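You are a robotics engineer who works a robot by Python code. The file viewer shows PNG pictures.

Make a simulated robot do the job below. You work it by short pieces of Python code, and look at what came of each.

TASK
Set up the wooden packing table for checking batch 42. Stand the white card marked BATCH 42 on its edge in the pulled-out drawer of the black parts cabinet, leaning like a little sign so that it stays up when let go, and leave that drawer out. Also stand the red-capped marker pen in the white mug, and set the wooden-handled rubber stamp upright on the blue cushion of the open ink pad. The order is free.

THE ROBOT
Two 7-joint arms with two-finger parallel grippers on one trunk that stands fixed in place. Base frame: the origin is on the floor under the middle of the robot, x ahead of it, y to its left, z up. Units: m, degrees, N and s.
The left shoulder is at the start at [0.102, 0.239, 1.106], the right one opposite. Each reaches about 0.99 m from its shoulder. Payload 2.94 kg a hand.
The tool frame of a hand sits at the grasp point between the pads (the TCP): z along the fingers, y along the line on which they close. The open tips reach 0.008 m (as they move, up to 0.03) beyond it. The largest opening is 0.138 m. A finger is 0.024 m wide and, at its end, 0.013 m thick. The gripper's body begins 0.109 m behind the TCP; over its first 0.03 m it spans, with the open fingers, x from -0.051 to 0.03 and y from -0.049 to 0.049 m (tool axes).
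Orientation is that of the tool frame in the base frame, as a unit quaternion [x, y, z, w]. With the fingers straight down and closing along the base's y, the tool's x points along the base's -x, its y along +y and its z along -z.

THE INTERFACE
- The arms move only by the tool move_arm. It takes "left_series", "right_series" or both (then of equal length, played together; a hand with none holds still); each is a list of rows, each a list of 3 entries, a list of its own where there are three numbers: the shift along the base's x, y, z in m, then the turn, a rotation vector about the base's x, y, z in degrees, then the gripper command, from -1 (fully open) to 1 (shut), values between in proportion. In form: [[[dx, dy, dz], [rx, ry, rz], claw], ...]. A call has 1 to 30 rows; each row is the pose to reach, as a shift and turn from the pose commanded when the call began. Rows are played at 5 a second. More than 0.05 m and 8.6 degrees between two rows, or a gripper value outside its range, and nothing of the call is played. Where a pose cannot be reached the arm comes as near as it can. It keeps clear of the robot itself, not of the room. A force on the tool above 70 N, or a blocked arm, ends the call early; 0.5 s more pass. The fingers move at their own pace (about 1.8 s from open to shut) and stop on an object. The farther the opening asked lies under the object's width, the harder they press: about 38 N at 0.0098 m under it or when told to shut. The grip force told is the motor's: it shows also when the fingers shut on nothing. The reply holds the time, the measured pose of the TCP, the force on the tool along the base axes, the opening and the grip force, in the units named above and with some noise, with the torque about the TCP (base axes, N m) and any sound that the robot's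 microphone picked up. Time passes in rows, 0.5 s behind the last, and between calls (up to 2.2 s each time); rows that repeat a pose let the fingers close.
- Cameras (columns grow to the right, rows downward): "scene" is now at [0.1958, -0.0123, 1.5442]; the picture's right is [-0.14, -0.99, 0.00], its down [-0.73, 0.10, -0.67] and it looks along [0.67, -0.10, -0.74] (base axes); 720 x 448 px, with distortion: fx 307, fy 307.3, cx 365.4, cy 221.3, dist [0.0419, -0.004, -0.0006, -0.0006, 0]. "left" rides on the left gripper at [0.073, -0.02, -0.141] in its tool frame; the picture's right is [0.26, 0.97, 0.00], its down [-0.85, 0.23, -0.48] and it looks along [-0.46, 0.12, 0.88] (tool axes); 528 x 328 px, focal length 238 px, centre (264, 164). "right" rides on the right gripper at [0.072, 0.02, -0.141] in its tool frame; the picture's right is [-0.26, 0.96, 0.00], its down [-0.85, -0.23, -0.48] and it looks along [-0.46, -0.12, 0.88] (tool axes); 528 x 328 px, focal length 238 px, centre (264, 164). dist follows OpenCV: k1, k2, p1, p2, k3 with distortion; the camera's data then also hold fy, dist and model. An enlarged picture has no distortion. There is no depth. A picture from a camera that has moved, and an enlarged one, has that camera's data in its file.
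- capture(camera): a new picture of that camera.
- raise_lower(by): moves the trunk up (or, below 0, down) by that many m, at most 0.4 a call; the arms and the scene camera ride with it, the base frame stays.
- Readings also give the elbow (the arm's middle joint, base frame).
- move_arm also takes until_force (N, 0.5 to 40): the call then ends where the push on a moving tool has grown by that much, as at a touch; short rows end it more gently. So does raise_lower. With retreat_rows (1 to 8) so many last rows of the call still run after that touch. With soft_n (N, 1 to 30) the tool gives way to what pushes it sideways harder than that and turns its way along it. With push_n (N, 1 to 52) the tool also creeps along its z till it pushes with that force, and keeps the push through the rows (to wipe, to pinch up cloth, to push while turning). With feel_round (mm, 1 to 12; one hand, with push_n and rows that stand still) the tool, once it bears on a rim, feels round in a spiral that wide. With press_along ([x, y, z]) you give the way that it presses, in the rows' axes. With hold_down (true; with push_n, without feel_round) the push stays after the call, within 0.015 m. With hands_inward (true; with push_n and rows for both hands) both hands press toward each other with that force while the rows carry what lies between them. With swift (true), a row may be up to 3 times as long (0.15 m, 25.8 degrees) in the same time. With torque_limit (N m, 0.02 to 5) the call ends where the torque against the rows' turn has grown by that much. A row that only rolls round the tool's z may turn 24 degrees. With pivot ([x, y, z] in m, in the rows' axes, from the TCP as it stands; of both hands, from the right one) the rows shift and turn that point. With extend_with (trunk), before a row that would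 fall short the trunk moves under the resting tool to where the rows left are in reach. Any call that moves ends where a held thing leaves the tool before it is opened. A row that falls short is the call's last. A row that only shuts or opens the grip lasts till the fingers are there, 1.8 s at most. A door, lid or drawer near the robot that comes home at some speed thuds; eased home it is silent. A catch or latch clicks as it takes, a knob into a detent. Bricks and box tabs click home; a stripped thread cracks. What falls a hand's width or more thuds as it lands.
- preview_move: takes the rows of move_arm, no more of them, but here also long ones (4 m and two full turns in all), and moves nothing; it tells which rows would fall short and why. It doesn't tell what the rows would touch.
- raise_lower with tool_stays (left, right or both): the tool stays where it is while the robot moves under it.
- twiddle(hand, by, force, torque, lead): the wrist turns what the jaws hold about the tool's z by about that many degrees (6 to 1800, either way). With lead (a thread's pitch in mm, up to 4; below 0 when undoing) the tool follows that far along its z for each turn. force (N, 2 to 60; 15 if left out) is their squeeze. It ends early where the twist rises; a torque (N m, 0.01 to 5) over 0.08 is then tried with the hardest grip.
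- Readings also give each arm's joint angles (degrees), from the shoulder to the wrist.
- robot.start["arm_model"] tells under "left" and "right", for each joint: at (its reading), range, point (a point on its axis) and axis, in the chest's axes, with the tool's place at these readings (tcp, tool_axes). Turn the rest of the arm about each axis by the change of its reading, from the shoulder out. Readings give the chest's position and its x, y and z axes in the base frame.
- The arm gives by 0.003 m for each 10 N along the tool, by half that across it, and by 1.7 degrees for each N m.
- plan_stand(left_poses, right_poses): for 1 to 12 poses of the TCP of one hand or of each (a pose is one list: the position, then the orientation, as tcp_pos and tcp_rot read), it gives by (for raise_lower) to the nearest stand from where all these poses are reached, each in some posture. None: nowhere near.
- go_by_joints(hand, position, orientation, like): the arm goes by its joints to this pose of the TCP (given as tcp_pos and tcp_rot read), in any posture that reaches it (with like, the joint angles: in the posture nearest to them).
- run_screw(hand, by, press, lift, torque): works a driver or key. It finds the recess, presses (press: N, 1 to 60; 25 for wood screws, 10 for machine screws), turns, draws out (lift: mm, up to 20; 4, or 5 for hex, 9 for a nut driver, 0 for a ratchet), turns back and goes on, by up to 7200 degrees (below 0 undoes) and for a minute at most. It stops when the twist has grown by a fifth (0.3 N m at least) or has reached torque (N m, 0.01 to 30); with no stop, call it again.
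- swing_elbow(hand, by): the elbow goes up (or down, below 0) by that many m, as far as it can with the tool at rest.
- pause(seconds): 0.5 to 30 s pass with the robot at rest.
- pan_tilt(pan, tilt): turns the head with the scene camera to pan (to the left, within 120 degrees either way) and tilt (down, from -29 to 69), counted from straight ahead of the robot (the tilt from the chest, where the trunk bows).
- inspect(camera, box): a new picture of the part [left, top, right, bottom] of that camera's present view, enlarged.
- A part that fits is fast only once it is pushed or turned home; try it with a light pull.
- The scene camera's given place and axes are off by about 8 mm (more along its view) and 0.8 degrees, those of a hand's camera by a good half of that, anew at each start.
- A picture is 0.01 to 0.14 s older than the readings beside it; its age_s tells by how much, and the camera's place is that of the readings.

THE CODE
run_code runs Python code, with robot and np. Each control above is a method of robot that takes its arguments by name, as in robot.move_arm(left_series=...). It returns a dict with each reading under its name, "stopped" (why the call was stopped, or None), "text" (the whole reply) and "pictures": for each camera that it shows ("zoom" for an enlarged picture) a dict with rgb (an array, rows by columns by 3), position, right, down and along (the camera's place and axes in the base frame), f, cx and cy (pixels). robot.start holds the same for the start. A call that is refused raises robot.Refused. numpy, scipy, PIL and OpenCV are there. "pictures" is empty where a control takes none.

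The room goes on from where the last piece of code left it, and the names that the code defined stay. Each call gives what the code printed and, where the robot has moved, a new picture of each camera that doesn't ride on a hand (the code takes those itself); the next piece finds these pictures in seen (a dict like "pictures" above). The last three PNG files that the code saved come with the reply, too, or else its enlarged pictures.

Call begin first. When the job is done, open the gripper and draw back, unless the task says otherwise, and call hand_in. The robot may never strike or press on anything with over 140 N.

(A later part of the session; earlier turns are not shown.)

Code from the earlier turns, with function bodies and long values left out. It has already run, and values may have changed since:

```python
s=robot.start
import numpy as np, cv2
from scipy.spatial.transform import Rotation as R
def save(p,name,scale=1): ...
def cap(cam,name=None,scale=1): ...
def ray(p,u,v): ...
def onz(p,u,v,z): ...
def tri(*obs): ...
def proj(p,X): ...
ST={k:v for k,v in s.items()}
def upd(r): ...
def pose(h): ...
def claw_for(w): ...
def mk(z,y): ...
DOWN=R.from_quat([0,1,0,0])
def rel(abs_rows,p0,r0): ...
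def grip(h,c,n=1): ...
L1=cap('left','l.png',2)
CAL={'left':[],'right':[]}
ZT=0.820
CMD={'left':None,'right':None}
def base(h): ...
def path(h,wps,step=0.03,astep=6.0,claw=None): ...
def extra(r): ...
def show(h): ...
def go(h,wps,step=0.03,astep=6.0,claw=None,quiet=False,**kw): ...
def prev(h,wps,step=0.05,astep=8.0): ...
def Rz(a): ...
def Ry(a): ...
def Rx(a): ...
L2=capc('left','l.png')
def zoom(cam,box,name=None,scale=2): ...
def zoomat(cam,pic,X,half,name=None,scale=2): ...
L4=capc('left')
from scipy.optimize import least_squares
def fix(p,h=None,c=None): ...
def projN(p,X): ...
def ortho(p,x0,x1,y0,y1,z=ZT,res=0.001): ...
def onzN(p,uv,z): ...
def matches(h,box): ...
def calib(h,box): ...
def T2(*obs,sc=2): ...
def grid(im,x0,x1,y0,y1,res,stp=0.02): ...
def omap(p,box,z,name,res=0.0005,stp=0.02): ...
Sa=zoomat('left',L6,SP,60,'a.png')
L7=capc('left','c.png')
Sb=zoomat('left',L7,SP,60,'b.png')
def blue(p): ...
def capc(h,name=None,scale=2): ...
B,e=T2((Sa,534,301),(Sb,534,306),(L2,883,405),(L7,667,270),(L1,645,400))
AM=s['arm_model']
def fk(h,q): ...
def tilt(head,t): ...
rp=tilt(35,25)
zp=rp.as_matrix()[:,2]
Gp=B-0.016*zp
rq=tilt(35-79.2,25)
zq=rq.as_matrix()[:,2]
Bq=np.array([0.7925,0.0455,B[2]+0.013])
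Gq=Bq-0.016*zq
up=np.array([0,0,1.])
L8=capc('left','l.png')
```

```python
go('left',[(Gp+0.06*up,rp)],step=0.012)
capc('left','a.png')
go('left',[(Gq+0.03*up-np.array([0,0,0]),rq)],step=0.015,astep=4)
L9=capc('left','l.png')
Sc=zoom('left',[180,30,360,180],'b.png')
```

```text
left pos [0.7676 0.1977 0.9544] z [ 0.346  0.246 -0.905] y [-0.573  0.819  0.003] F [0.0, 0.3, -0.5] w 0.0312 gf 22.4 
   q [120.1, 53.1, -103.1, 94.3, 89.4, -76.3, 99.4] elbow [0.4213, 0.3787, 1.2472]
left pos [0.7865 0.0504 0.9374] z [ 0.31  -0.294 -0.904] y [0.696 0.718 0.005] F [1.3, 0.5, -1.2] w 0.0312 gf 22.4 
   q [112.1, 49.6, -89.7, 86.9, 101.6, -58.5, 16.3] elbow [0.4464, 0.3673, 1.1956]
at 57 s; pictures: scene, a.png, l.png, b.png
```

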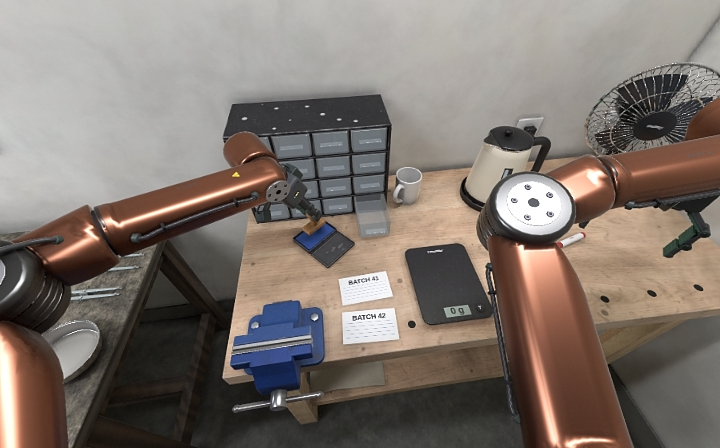

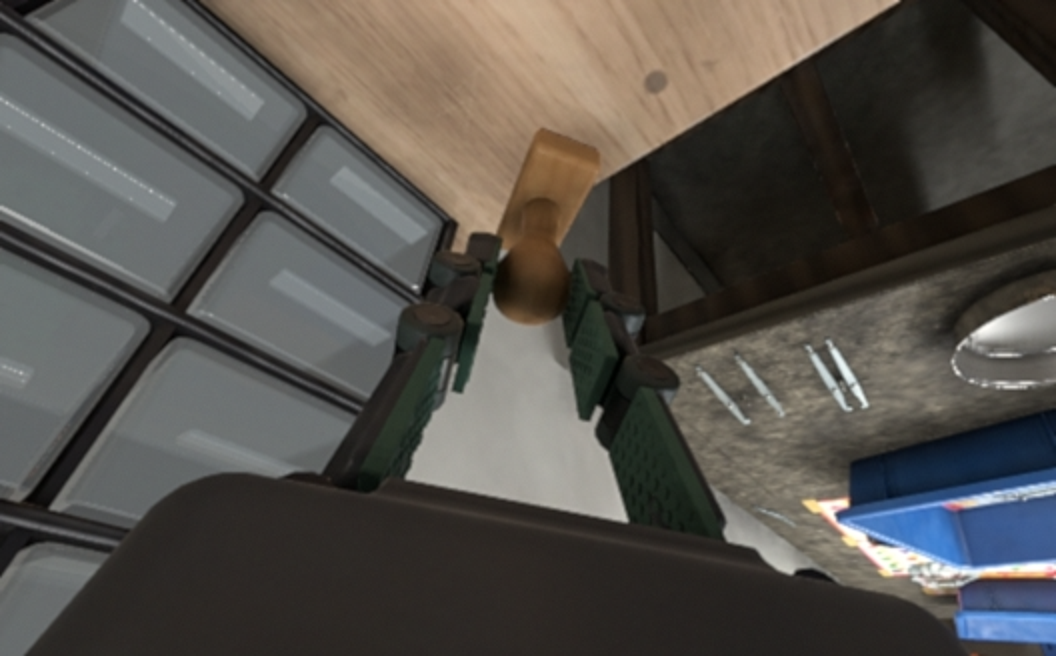

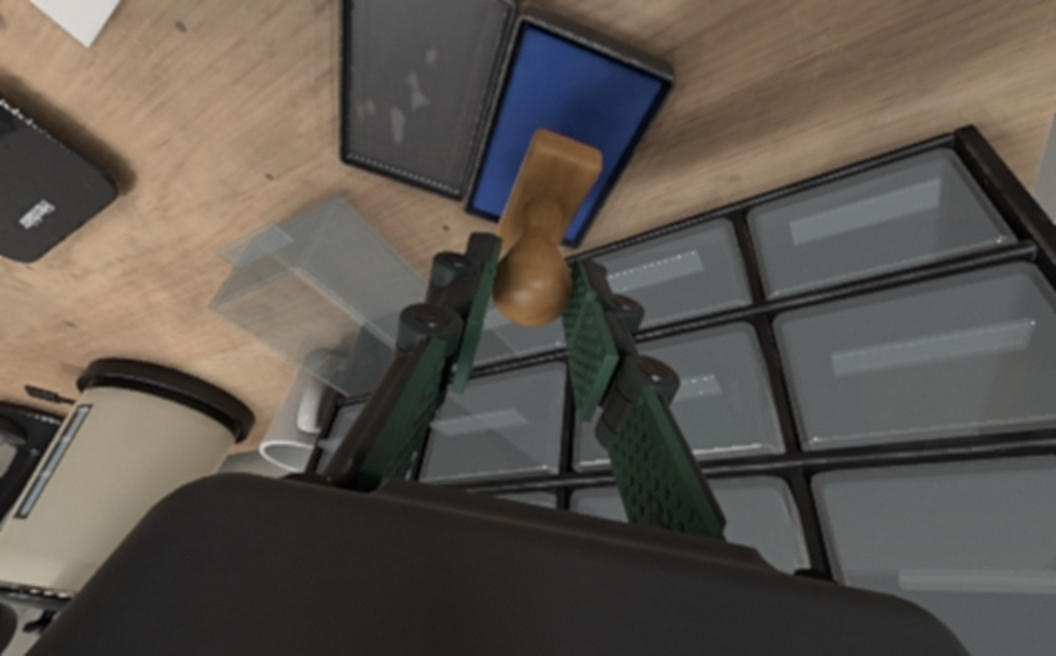

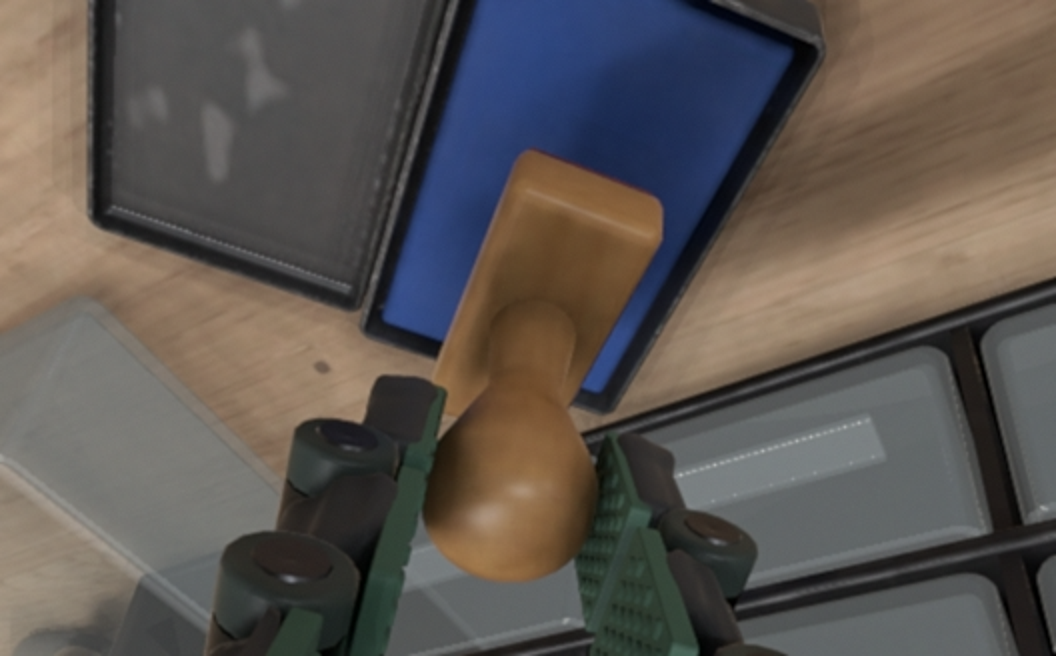

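```python
go('left',[(Gq+0.008*up,rq)],step=0.005,until_force=3)
go('left',[(Gq-0.010*up,rq)],step=0.001,until_force=2.5)
print(Gq)
r=upd(robot.pause(seconds=0.6));show('left')
Sc=zoom('left',[180,30,360,180],'b.png')
```

```text
left pos [0.7872 0.0506 0.9174] z [ 0.31  -0.294 -0.904] y [0.696 0.718 0.005] F [-0.3, 0.9, -0.6] w 0.0312 gf 22.5 
   q [110.4, 49.5, -90.3, 87.9, 99.6, -56.8, 17.3] elbow [0.4456, 0.3695, 1.1844]
  >> stopped in row 10 (left hand): the force on the tool changed by as much as was asked; the commanded pose now lies on the row's line, as far along as the tool got
left pos [0.7868 0.0475 0.911 ] z [ 0.31  -0.294 -0.904] y [0.696 0.718 0.005] F [0.1, 0.0, -0.2] w 0.0312 gf 22.6 
   q [109.9, 49.3, -90.3, 88.1, 99.1, -56.5, 17.6] elbow [0.4463, 0.3713, 1.181]
[0.7877 0.0502 0.9087]
left pos [0.787  0.0474 0.9113] z [ 0.31  -0.294 -0.904] y [0.696 0.718 0.005] F [-1.2, -0.8, -0.6] w 0.0312 gf 22.2 
   q [109.9, 49.3, -90.2, 88.0, 99.1, -56.5, 17.6] elbow [0.4463, 0.3713, 1.181]
at 62 s; pictures: scene, b.png
```

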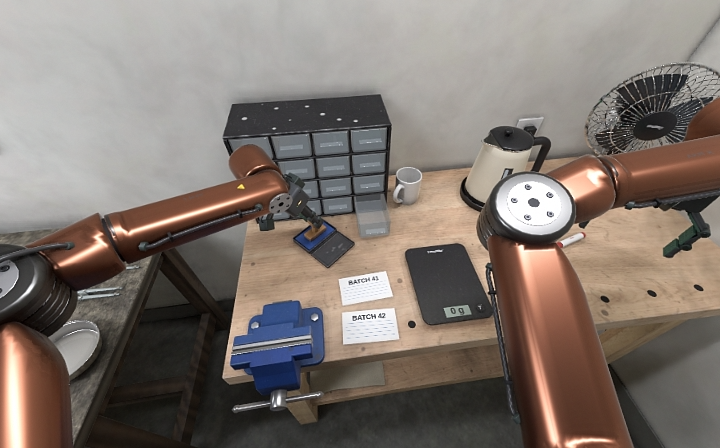

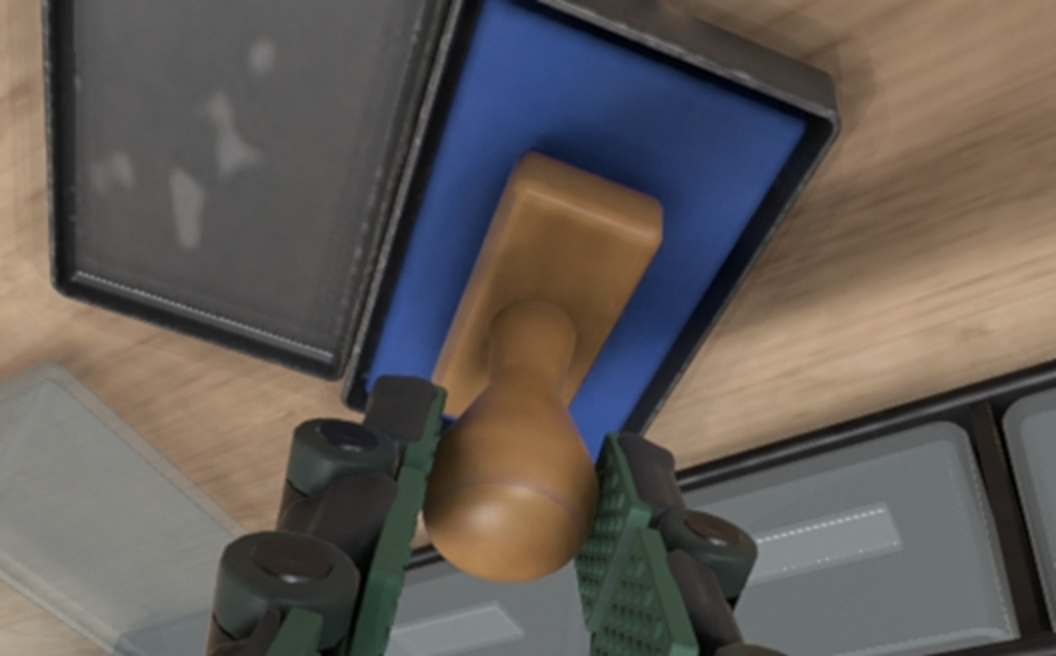

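```python
p,_=pose('left');P=p-0.0012*up
go('left',[(P,rq)])
for w in (0.030,0.036,0.06): grip('left',claw_for(w))
go('left',[(P-0.09*zq,rq)],step=0.015)
capc('left','l.png')
go('left',[((0.66,0.16,1.05),tilt(-20,10))])
zoom('scene',[270,195,400,276],'z.png',1.5)
```

```text
left pos [0.7861 0.0502 0.9103] z [ 0.301 -0.296 -0.907] y [ 0.7    0.714 -0.001] F [0.4, 0.5, 2.1] w 0.0312 gf 22.4 
   q [109.8, 49.2, -90.1, 87.7, 99.5, -56.9, 17.2] elbow [0.4463, 0.3713, 1.181]
left pos [0.7861 0.0489 0.9097] z [ 0.294 -0.294 -0.909] y [ 0.697  0.717 -0.006] F [-0.7, -0.8, -0.1] w 0.0312 gf 3.3 
   q [109.7, 49.0, -89.9, 87.3, 99.9, -57.2, 17.0] elbow [0.449, 0.3713, 1.1799]
left pos [0.7867 0.0503 0.9099] z [ 0.295 -0.292 -0.91 ] y [ 0.697  0.717 -0.005] F [-0.3, -0.2, -0.3] w 0.0364 gf 0.0 
   q [109.7, 48.9, -89.9, 87.1, 100.0, -57.4, 16.8] elbow [0.4499, 0.3675, 1.1799]
left pos [0.7862 0.0502 0.9094] z [ 0.295 -0.292 -0.91 ] y [ 0.697  0.717 -0.005] F [-0.3, 0.4, 0.3] w 0.0601 gf 0.1 
   q [109.7, 48.9, -89.9, 87.2, 100.0, -57.3, 16.9] elbow [0.4499, 0.3675, 1.1799]
left pos [0.7599 0.0752 0.9926] z [ 0.295 -0.292 -0.91 ] y [ 0.697  0.717 -0.005] F [0.8, -0.6, 0.3] w 0.0601 gf 0.1 
   q [113.6, 55.1, -85.7, 91.1, 104.1, -64.3, 16.1] elbow [0.4238, 0.3949, 1.2202]
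left pos [0.6592 0.1613 1.0497] z [ 0.157 -0.064 -0.986] y [ 0.339  0.941 -0.007] F [0.3, 0.7, 0.2] w 0.0601 gf 0.0 
   q [123.7, 64.5, -88.1, 101.1, 112.7, -83.4, 41.7] elbow [0.3689, 0.4358, 1.2746]
at 69 s; pictures: scene, l.png, z.png
```

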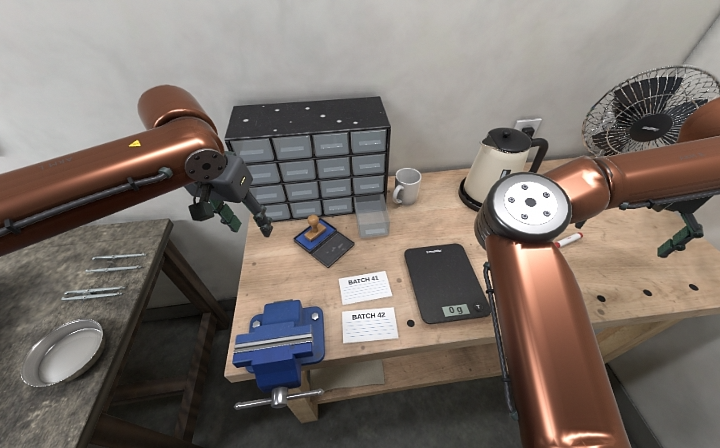

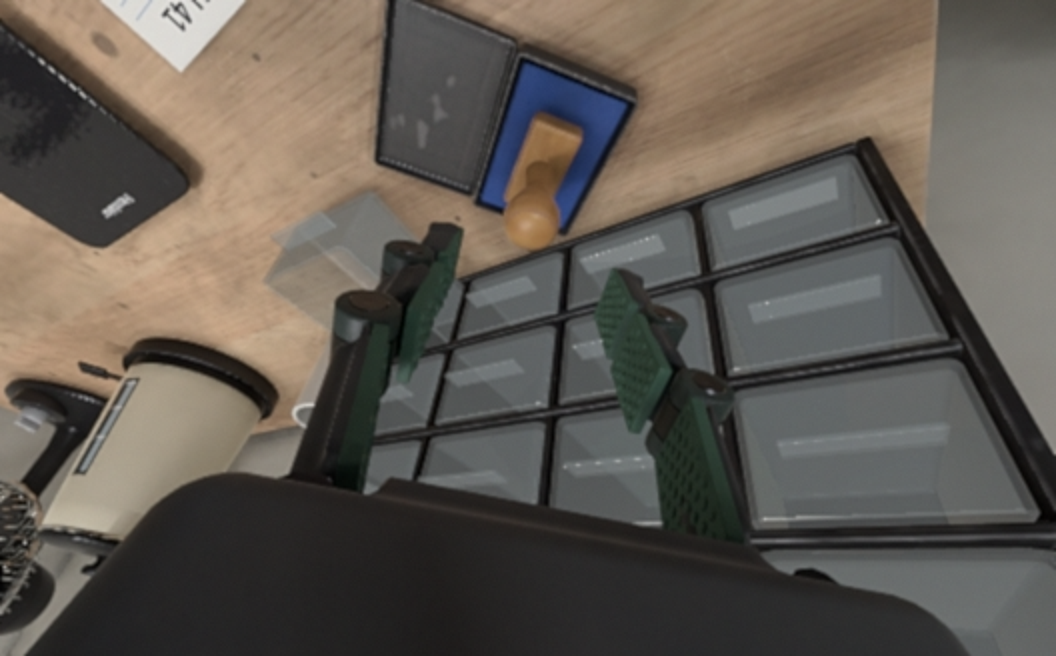

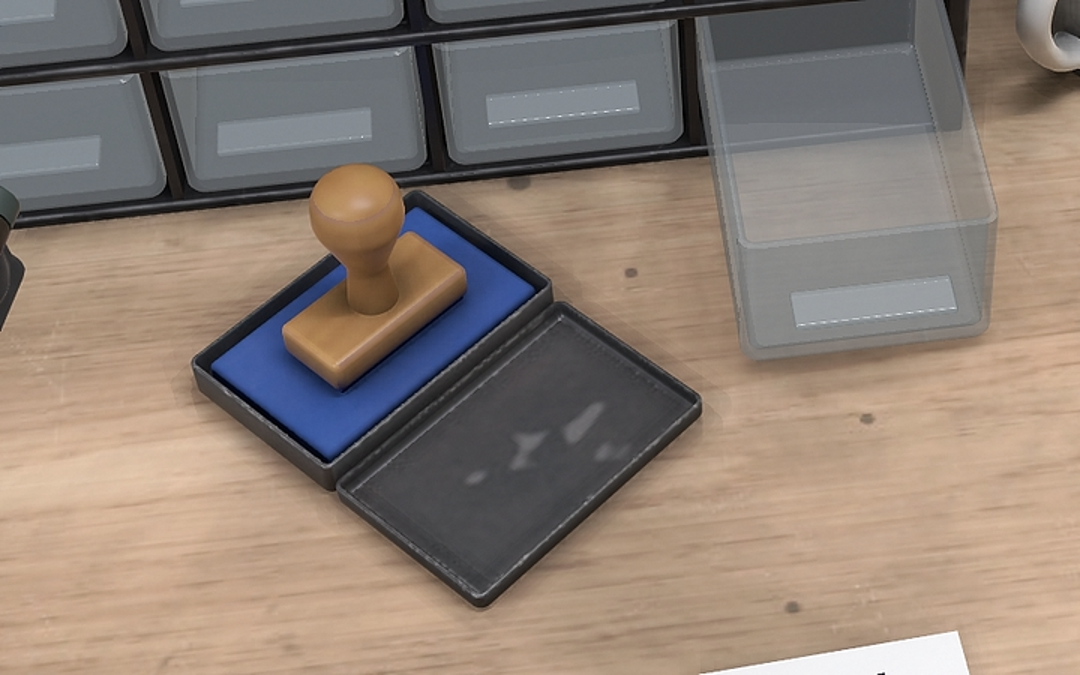

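```python
def sync(h,n=4):
    ps=[];rs=[]
    for i in range(n):
        upd(robot.capture(camera=h));p,r=pose(h);ps.append(p);rs.append(r.as_quat())
    CMD[h]=(np.mean(ps,0),R.from_quat(rs).mean())
sync('left')
prev('left',[((0.46,-0.03,1.05),DOWN),((0.46,-0.03,0.98),DOWN),((0.52,-0.065,0.85),DOWN),((0.46,-0.065,0.85),DOWN)])
go('left',[((0.46,-0.03,1.05),DOWN),((0.46,-0.05,0.98),DOWN)],claw=-1)
L10=capc('left','l.png')
omap(L10,(0.38,0.68,-0.24,0.12),ZT,'a.png',res=0.0004)
```

```text
13 rows: every row is in reach
left pos [ 0.4597 -0.0478  0.9807] z [-0.002  0.002 -1.   ] y [0.006 1.    0.002] F [-1.4, 0.3, -0.5] w 0.1376 gf 0.0 
   q [134.6, 43.0, -89.2, 117.9, 123.8, -72.6, 94.9] elbow [0.3959, 0.2932, 1.3238]
at 72 s; pictures: scene, l.png, a.png
```

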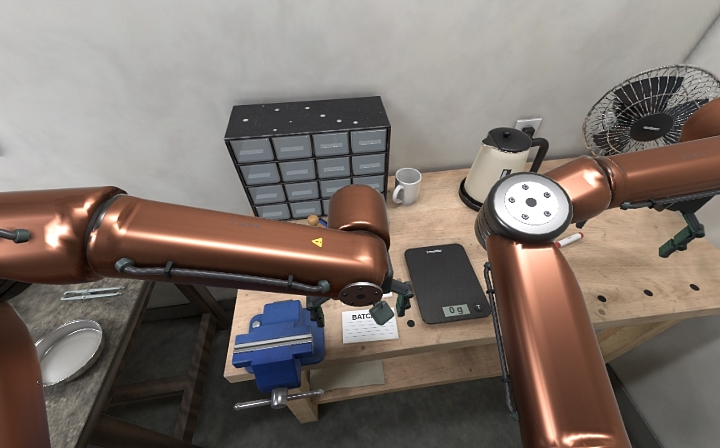

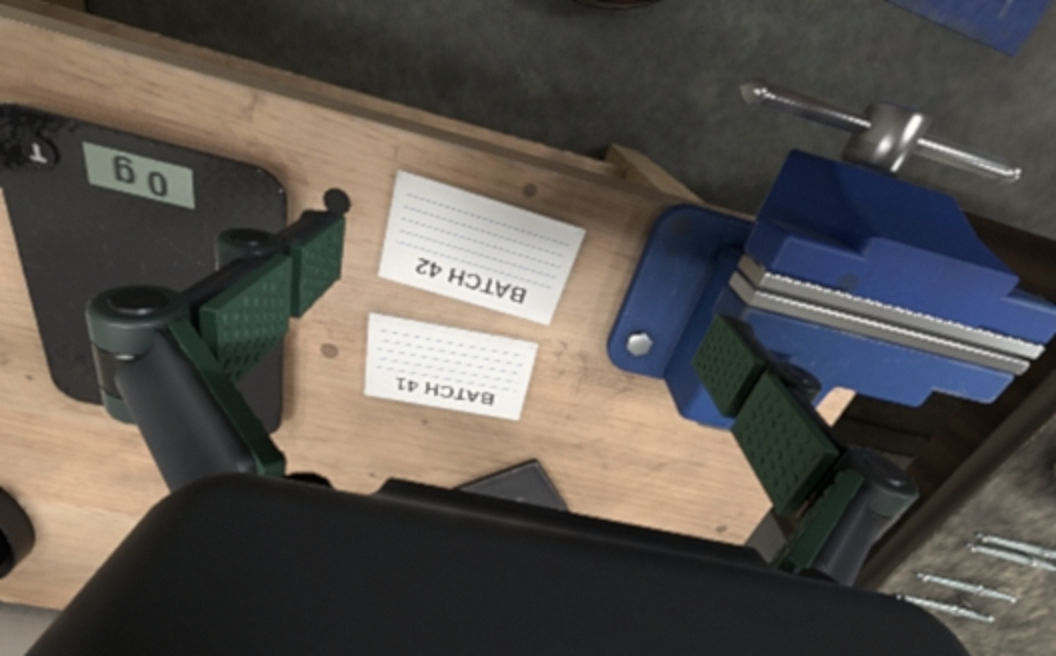

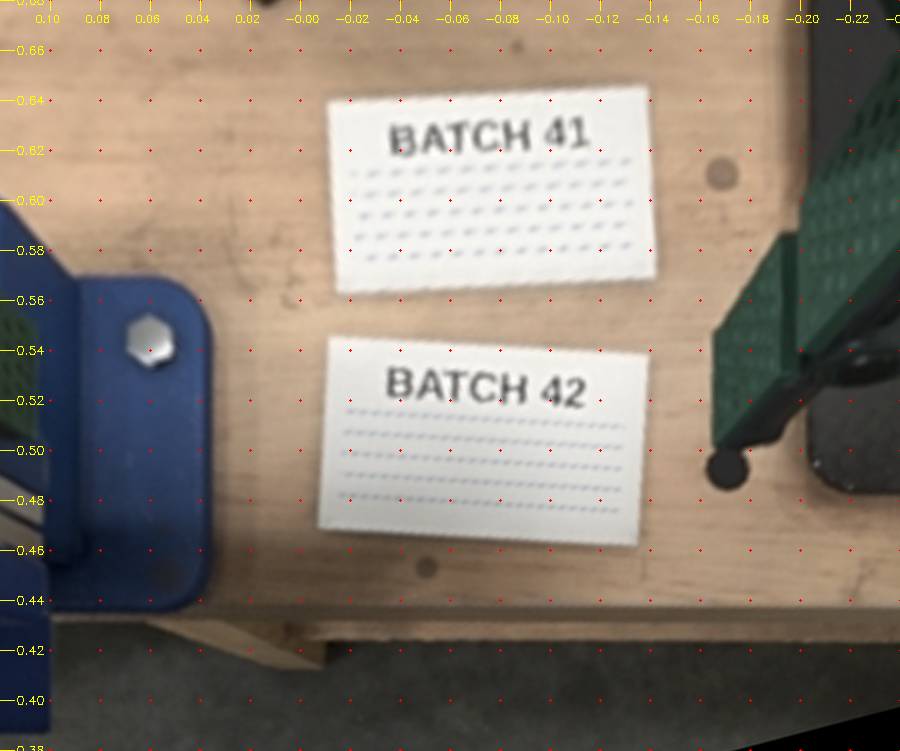

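```python
rc=Rz(-3)*DOWN
go('left',[((0.522,-0.074,0.92),rc)],claw=claw_for(0.05))
grip('left',claw_for(0.05))
go('left',[((0.522,-0.074,0.862),rc)],step=0.015)
capc('left','a.png')
go('left',[((0.522,-0.074,0.840),rc)],step=0.0015,until_force=2.5)
capc('left','l.png')
```

```text
left pos [ 0.523  -0.0699  0.9215] z [-0.    -0.004 -1.   ] y [ 0.052  0.999 -0.004] F [-0.2, -0.3, 1.5] w 0.0498 gf 0.1 
   q [127.7, 36.3, -93.4, 108.1, 116.8, -70.6, 87.6] elbow [0.4321, 0.2631, 1.2793]
left pos [ 0.523  -0.0699  0.9217] z [ 0.002 -0.004 -1.   ] y [ 0.052  0.999 -0.004] F [0.4, -0.4, -0.7] w 0.0498 gf 0.0 
   q [127.9, 36.4, -93.5, 108.2, 116.9, -70.5, 87.6] elbow [0.4301, 0.2622, 1.2807]
left pos [ 0.5231 -0.0728  0.8613] z [ 0.002 -0.004 -1.   ] y [ 0.052  0.999 -0.004] F [1.0, 0.5, 0.4] w 0.0498 gf 0.3 
   q [123.6, 34.0, -96.8, 110.0, 110.6, -65.7, 90.8] elbow [0.4487, 0.2556, 1.2505]
  >> stopped in row 10 (left hand): the force on the tool changed by as much as was asked; the commanded pose now lies on the row's line, as far along as the tool got
left pos [ 0.5228 -0.0724  0.8519] z [ 0.002 -0.002 -1.   ] y [ 0.054  0.999 -0.002] F [0.4, -0.3, 1.4] w 0.0498 gf 0.1 
   q [123.2, 33.2, -98.0, 109.9, 109.7, -64.4, 91.0] elbow [0.4477, 0.2496, 1.248]
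at 78 s; pictures: scene, a.png, l.png
```

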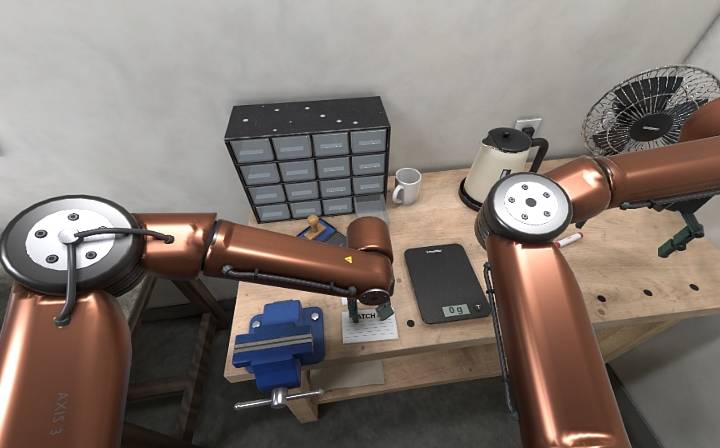

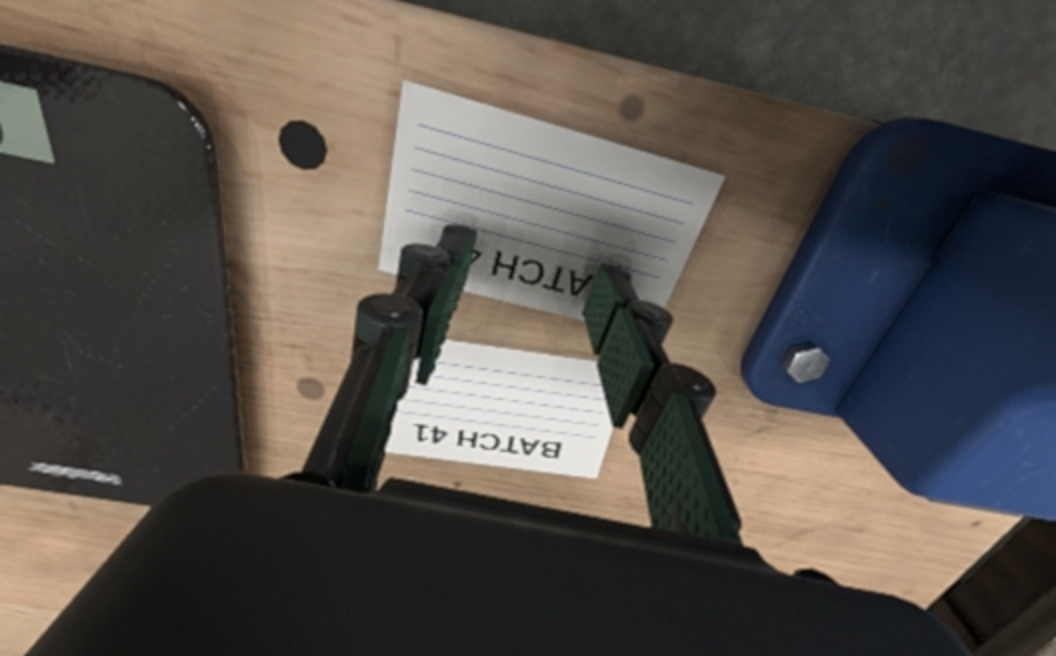

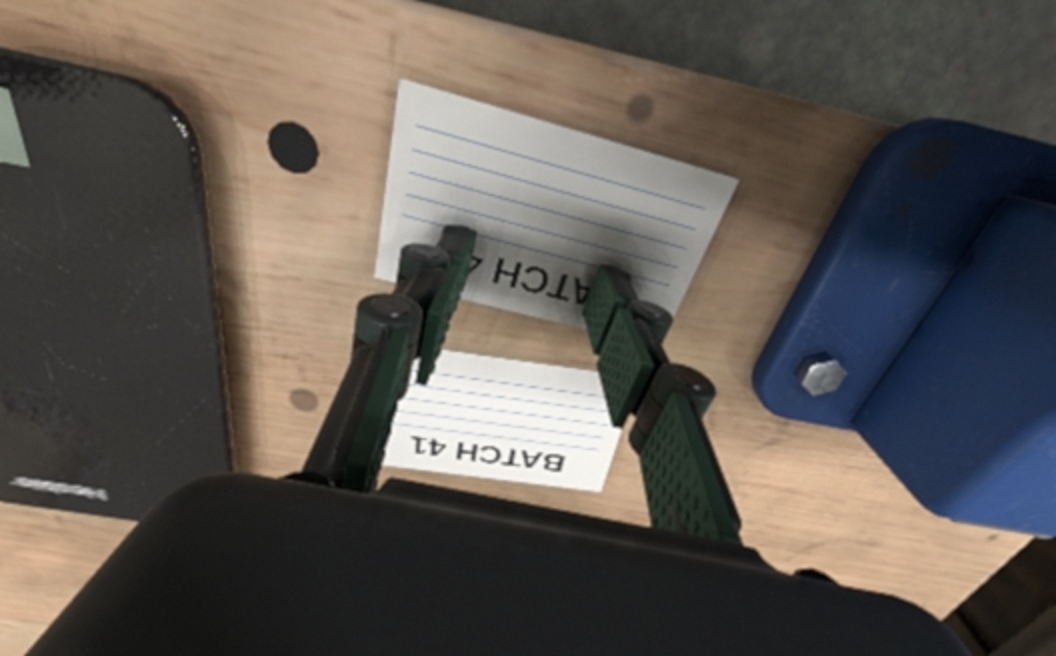

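```python
p,r_=pose('left')
go('left',[(p,r_)]*3+[(p+np.array([-0.025,0,0]),r_)],step=0.003,push_n=5)
L11=capc('left','l.png')
omap(L11,(0.38,0.62,-0.20,0.08),ZT,'a.png',res=0.0003)
```

```text
left pos [ 0.4989 -0.0734  0.8518] z [ 0.004 -0.002 -1.   ] y [ 0.054  0.999 -0.002] F [1.3, -0.1, 3.8] w 0.0498 gf 0.4 
   q [124.0, 33.7, -97.7, 114.2, 108.7, -63.4, 95.0] elbow [0.4426, 0.2525, 1.2544]
at 81 s; pictures: scene, l.png, a.png
```

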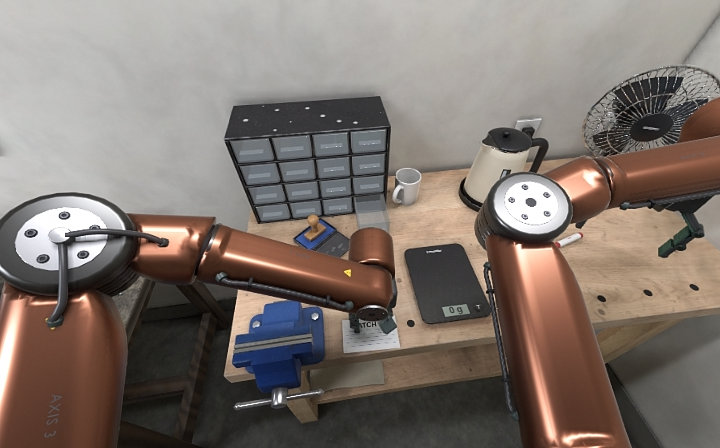

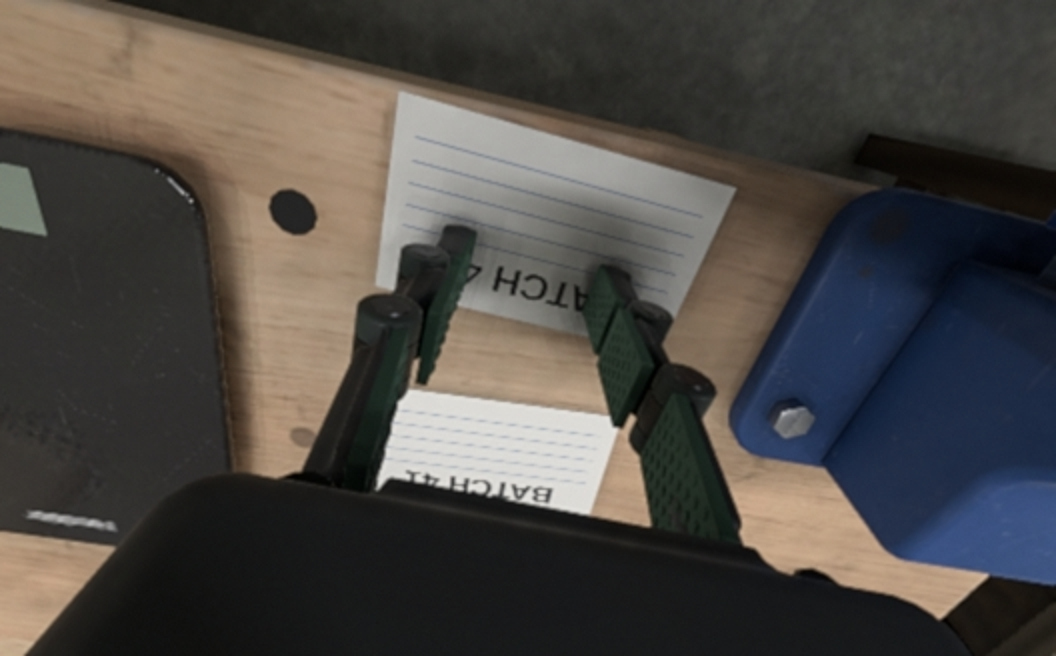

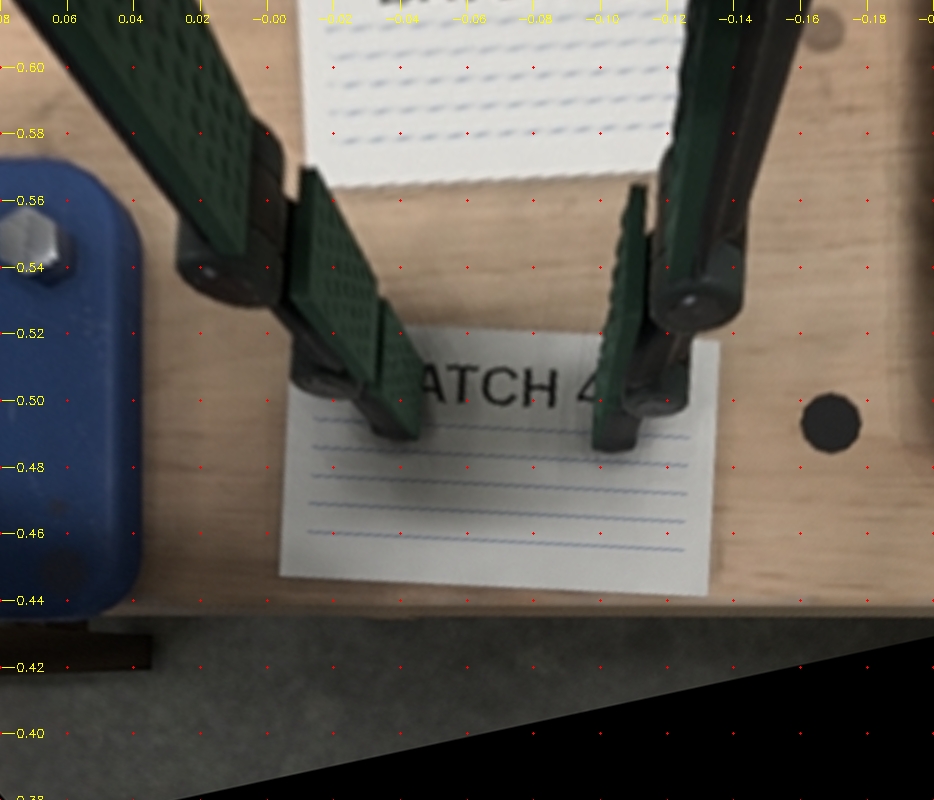

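```python
p,r_=pose('left')
go('left',[(p,r_)]*3+[(p+np.array([-0.033,0,0]),r_)],step=0.003,push_n=6)
L11=capc('left','l.png')
omap(L11,(0.38,0.62,-0.20,0.08),ZT,'a.png',res=0.0003)
```

```text
left pos [ 0.464  -0.0722  0.8519] z [ 0.004 -0.002 -1.   ] y [ 0.054  0.999 -0.002] F [2.6, -0.3, 6.4] w 0.0504 gf 0.3 
   q [125.2, 34.1, -97.2, 119.7, 107.5, -62.1, 100.5] elbow [0.4436, 0.2555, 1.2596]
at 84 s; pictures: scene, l.png, a.png
```

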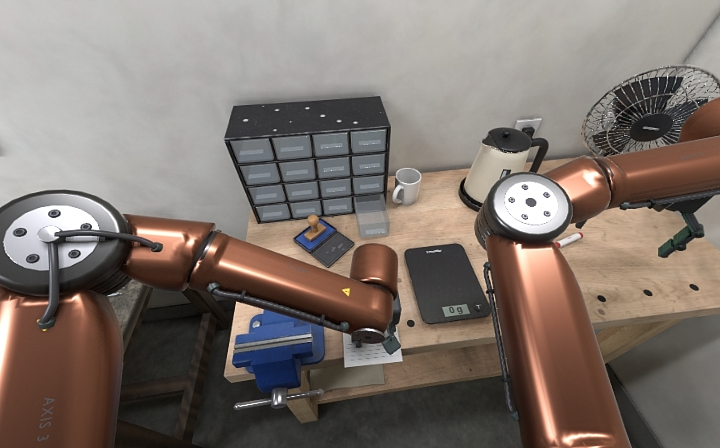

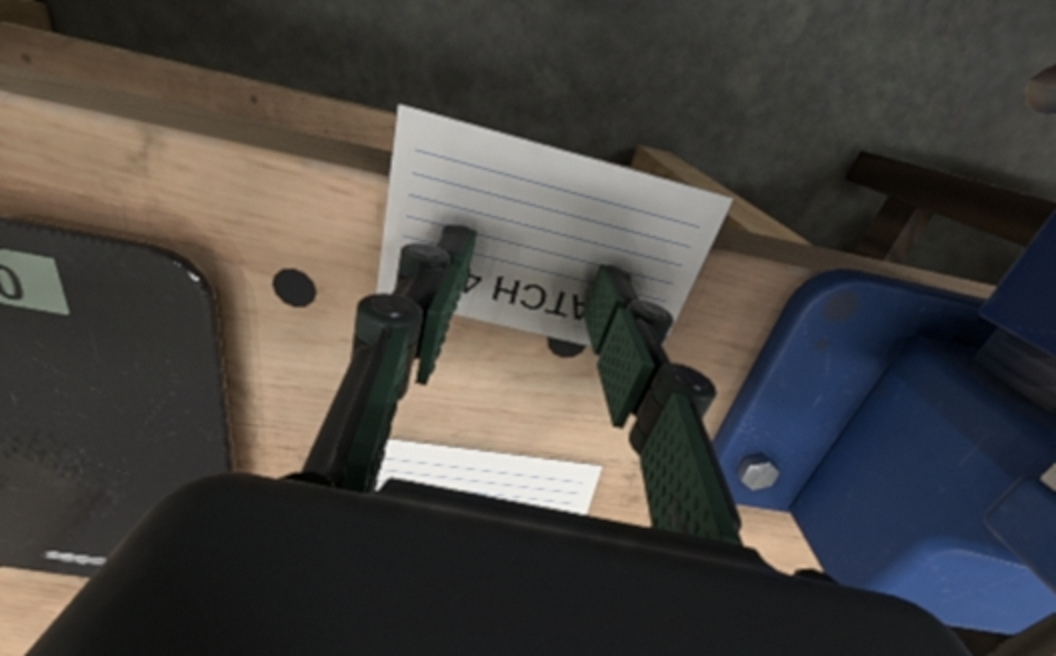

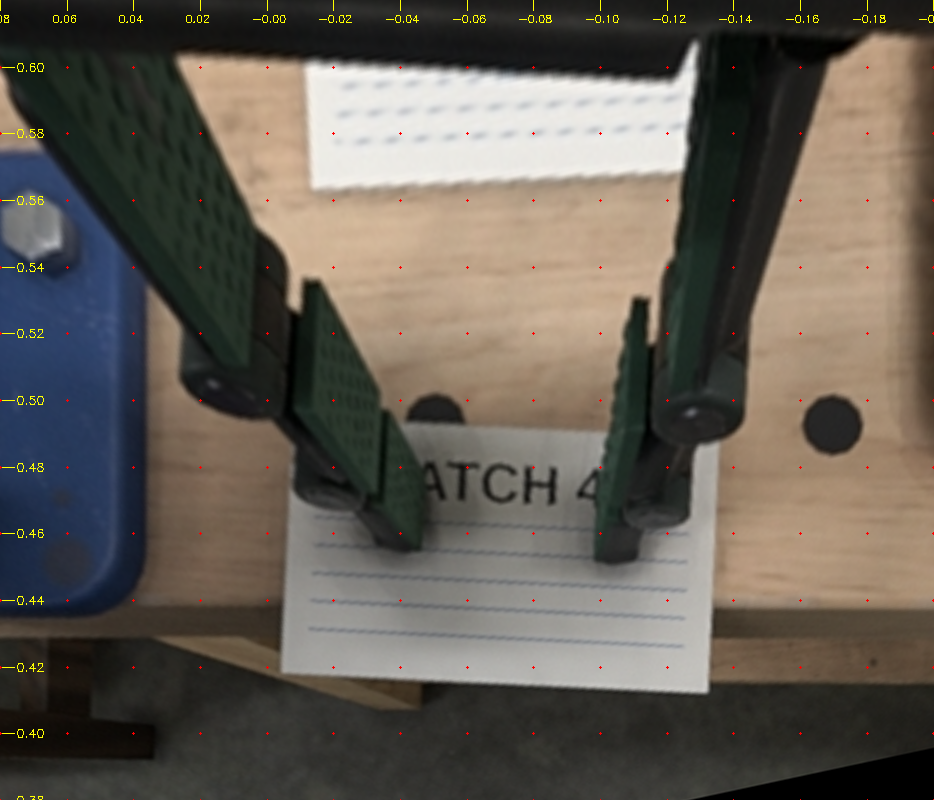

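```python
p,r_=pose('left')
go('left',[(p,r_)]*3+[(p+np.array([-0.007,0,0]),r_)],step=0.002,push_n=6)
L11=capc('left')
omap(L11,(0.38,0.62,-0.20,0.08),ZT,'a.png',res=0.0003)
```

```text
left pos [ 0.4575 -0.073   0.8516] z [ 0.004 -0.002 -1.   ] y [ 0.054  0.999 -0.002] F [2.3, 0.3, 5.6] w 0.0504 gf 0.3 
   q [125.4, 34.1, -97.1, 120.8, 107.3, -61.9, 101.6] elbow [0.4403, 0.2512, 1.2625]
at 86 s; pictures: scene, a.png
```

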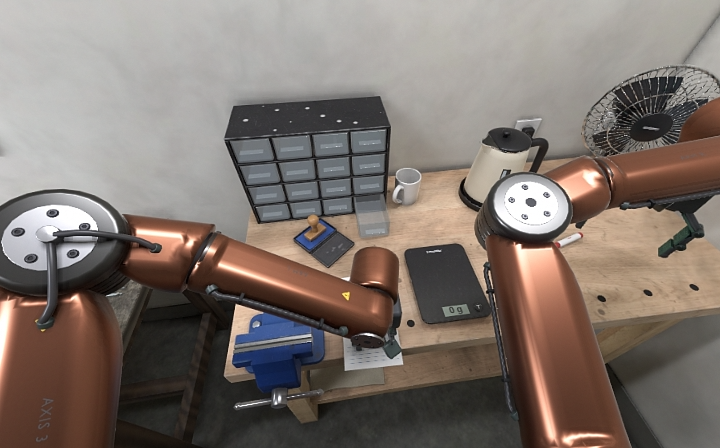

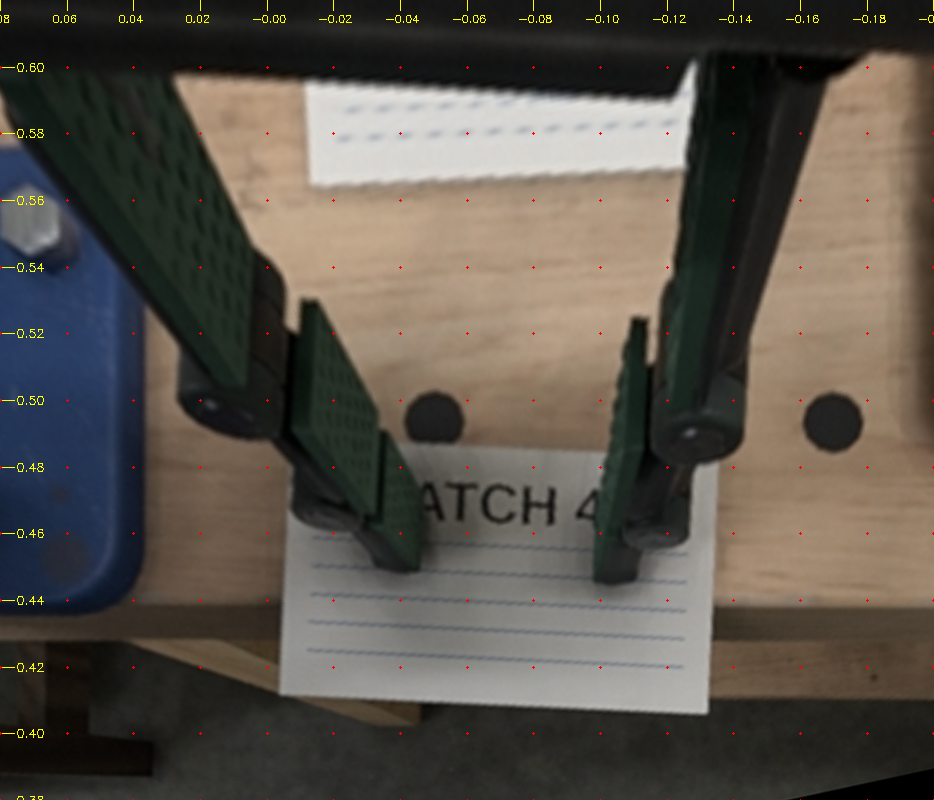

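```python
p,r_=pose('left')
go('left',[(p+0.012*up,r_)],step=0.002)
go('left',[(p+0.06*up,r_)],step=0.015)
L12=capc('left')
omap(L12,(0.38,0.62,-0.20,0.08),ZT,'a.png',res=0.0003)
go('left',[((0.48,-0.04,1.06),DOWN),((0.55,0.20,1.10),DOWN)],claw=-1)
def ik(h,p,r,q0,fixj=None):
    lim=np.array(AM[h]['range']);Rm=r.as_matrix()
    def f(q):
        _,_,t,A=fk(h,q)
        return np.r_[(t-p)*10,R.from_matrix(A@Rm.T).as_rotvec()*3,(q-q0)*1e-4]
    o=least_squares(f,np.clip(q0,lim[:,0]+3.1,lim[:,1]-3.1),bounds=(lim[:,0]+3,lim[:,1]-3));return o.x,np.linalg.norm(o.fun[:6])
def sols(h,p,r,n=40):
    lim=np.array(AM[h]['range']);rng=np.random.default_rng(0);out=[]
    for i in range(n):
        q,e=ik(h,np.array(p),r,rng.uniform(lim[:,0],lim[:,1]))
        if e<0.01 and all(np.abs(q-o).max()>20 for o in out): out.append(q)
    for q in sorted(out,key=lambda q:q[2]): P=fk(h,q)[0];print(q.round(0),'elbow',P[3].round(2),'wrist',P[5].round(2))
    return out
hd=np.radians(42.5);zg=np.array([np.cos(hd),np.sin(hd),0]);rg=mk(zg,[0,0,1]);print(rg.as_matrix())
Tip=np.array([0.4255,-0.098,0.8215]);Gc=Tip-0.0275*zg
so=sols('right',Gc,rg)
```

```text
left pos [ 0.4591 -0.0724  0.8625] z [ 0.002 -0.004 -1.   ] y [ 0.054  0.999 -0.004] F [-0.1, 0.3, -0.1] w 0.0498 gf 0.1 
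   q [125.9, 34.7, -96.1, 120.7, 108.7, -62.8, 101.0] elbow [0.4414, 0.2523, 1.2659]
left pos [ 0.4574 -0.0724  0.9085] z [ 0.002 -0.004 -1.   ] y [ 0.054  0.999 -0.004] F [-0.1, -0.6, -0.1] w 0.0498 gf 0.1 
   q [128.5, 37.2, -91.8, 119.6, 114.2, -67.1, 98.5] elbow [0.4264, 0.2646, 1.2881]
left pos [0.5502 0.2019 1.0974] z [-0.004 -0.002 -1.   ] y [ 0.008  1.    -0.002] F [0.0, -0.2, -0.2] w 0.138 gf 0.1 
   q [132.1, 73.1, -87.1, 109.3, 126.5, -95.9, 63.7] elbow [0.3198, 0.4688, 1.3031]
[[-0.6756  0.      0.7373]
 [ 0.7373 -0.      0.6756]
 [ 0.      1.     -0.    ]]
[  55.   77. -113.  134.  -89.  -62. -136.] elbow [ 0.26 -0.58  1.01] wrist [ 0.22 -0.29  0.82]
[  19.   78.  -69.  134.  -95.  -41. -135.] elbow [ 0.15 -0.6   0.96] wrist [ 0.22 -0.29  0.82]
[  -2.   70.  -42.  134. -102.  -25. -130.] elbow [ 0.07 -0.59  0.91] wrist [ 0.22 -0.29  0.82]
[-23.  41. -30. 141. -18.  -0. 123.] elbow [-0.08 -0.48  0.82] wrist [ 0.22 -0.29  0.82]
[-24.  36. -21. 134. -62.  12. 169.] elbow [-0.09 -0.45  0.8 ] wrist [ 0.22 -0.29  0.82]
[ -16.   56.  -14.  141. -159.   -0.  -71.] elbow [-0.01 -0.55  0.87] wrist [ 0.22 -0.29  0.82]
at 93 s; pictures: scene, a.png
```

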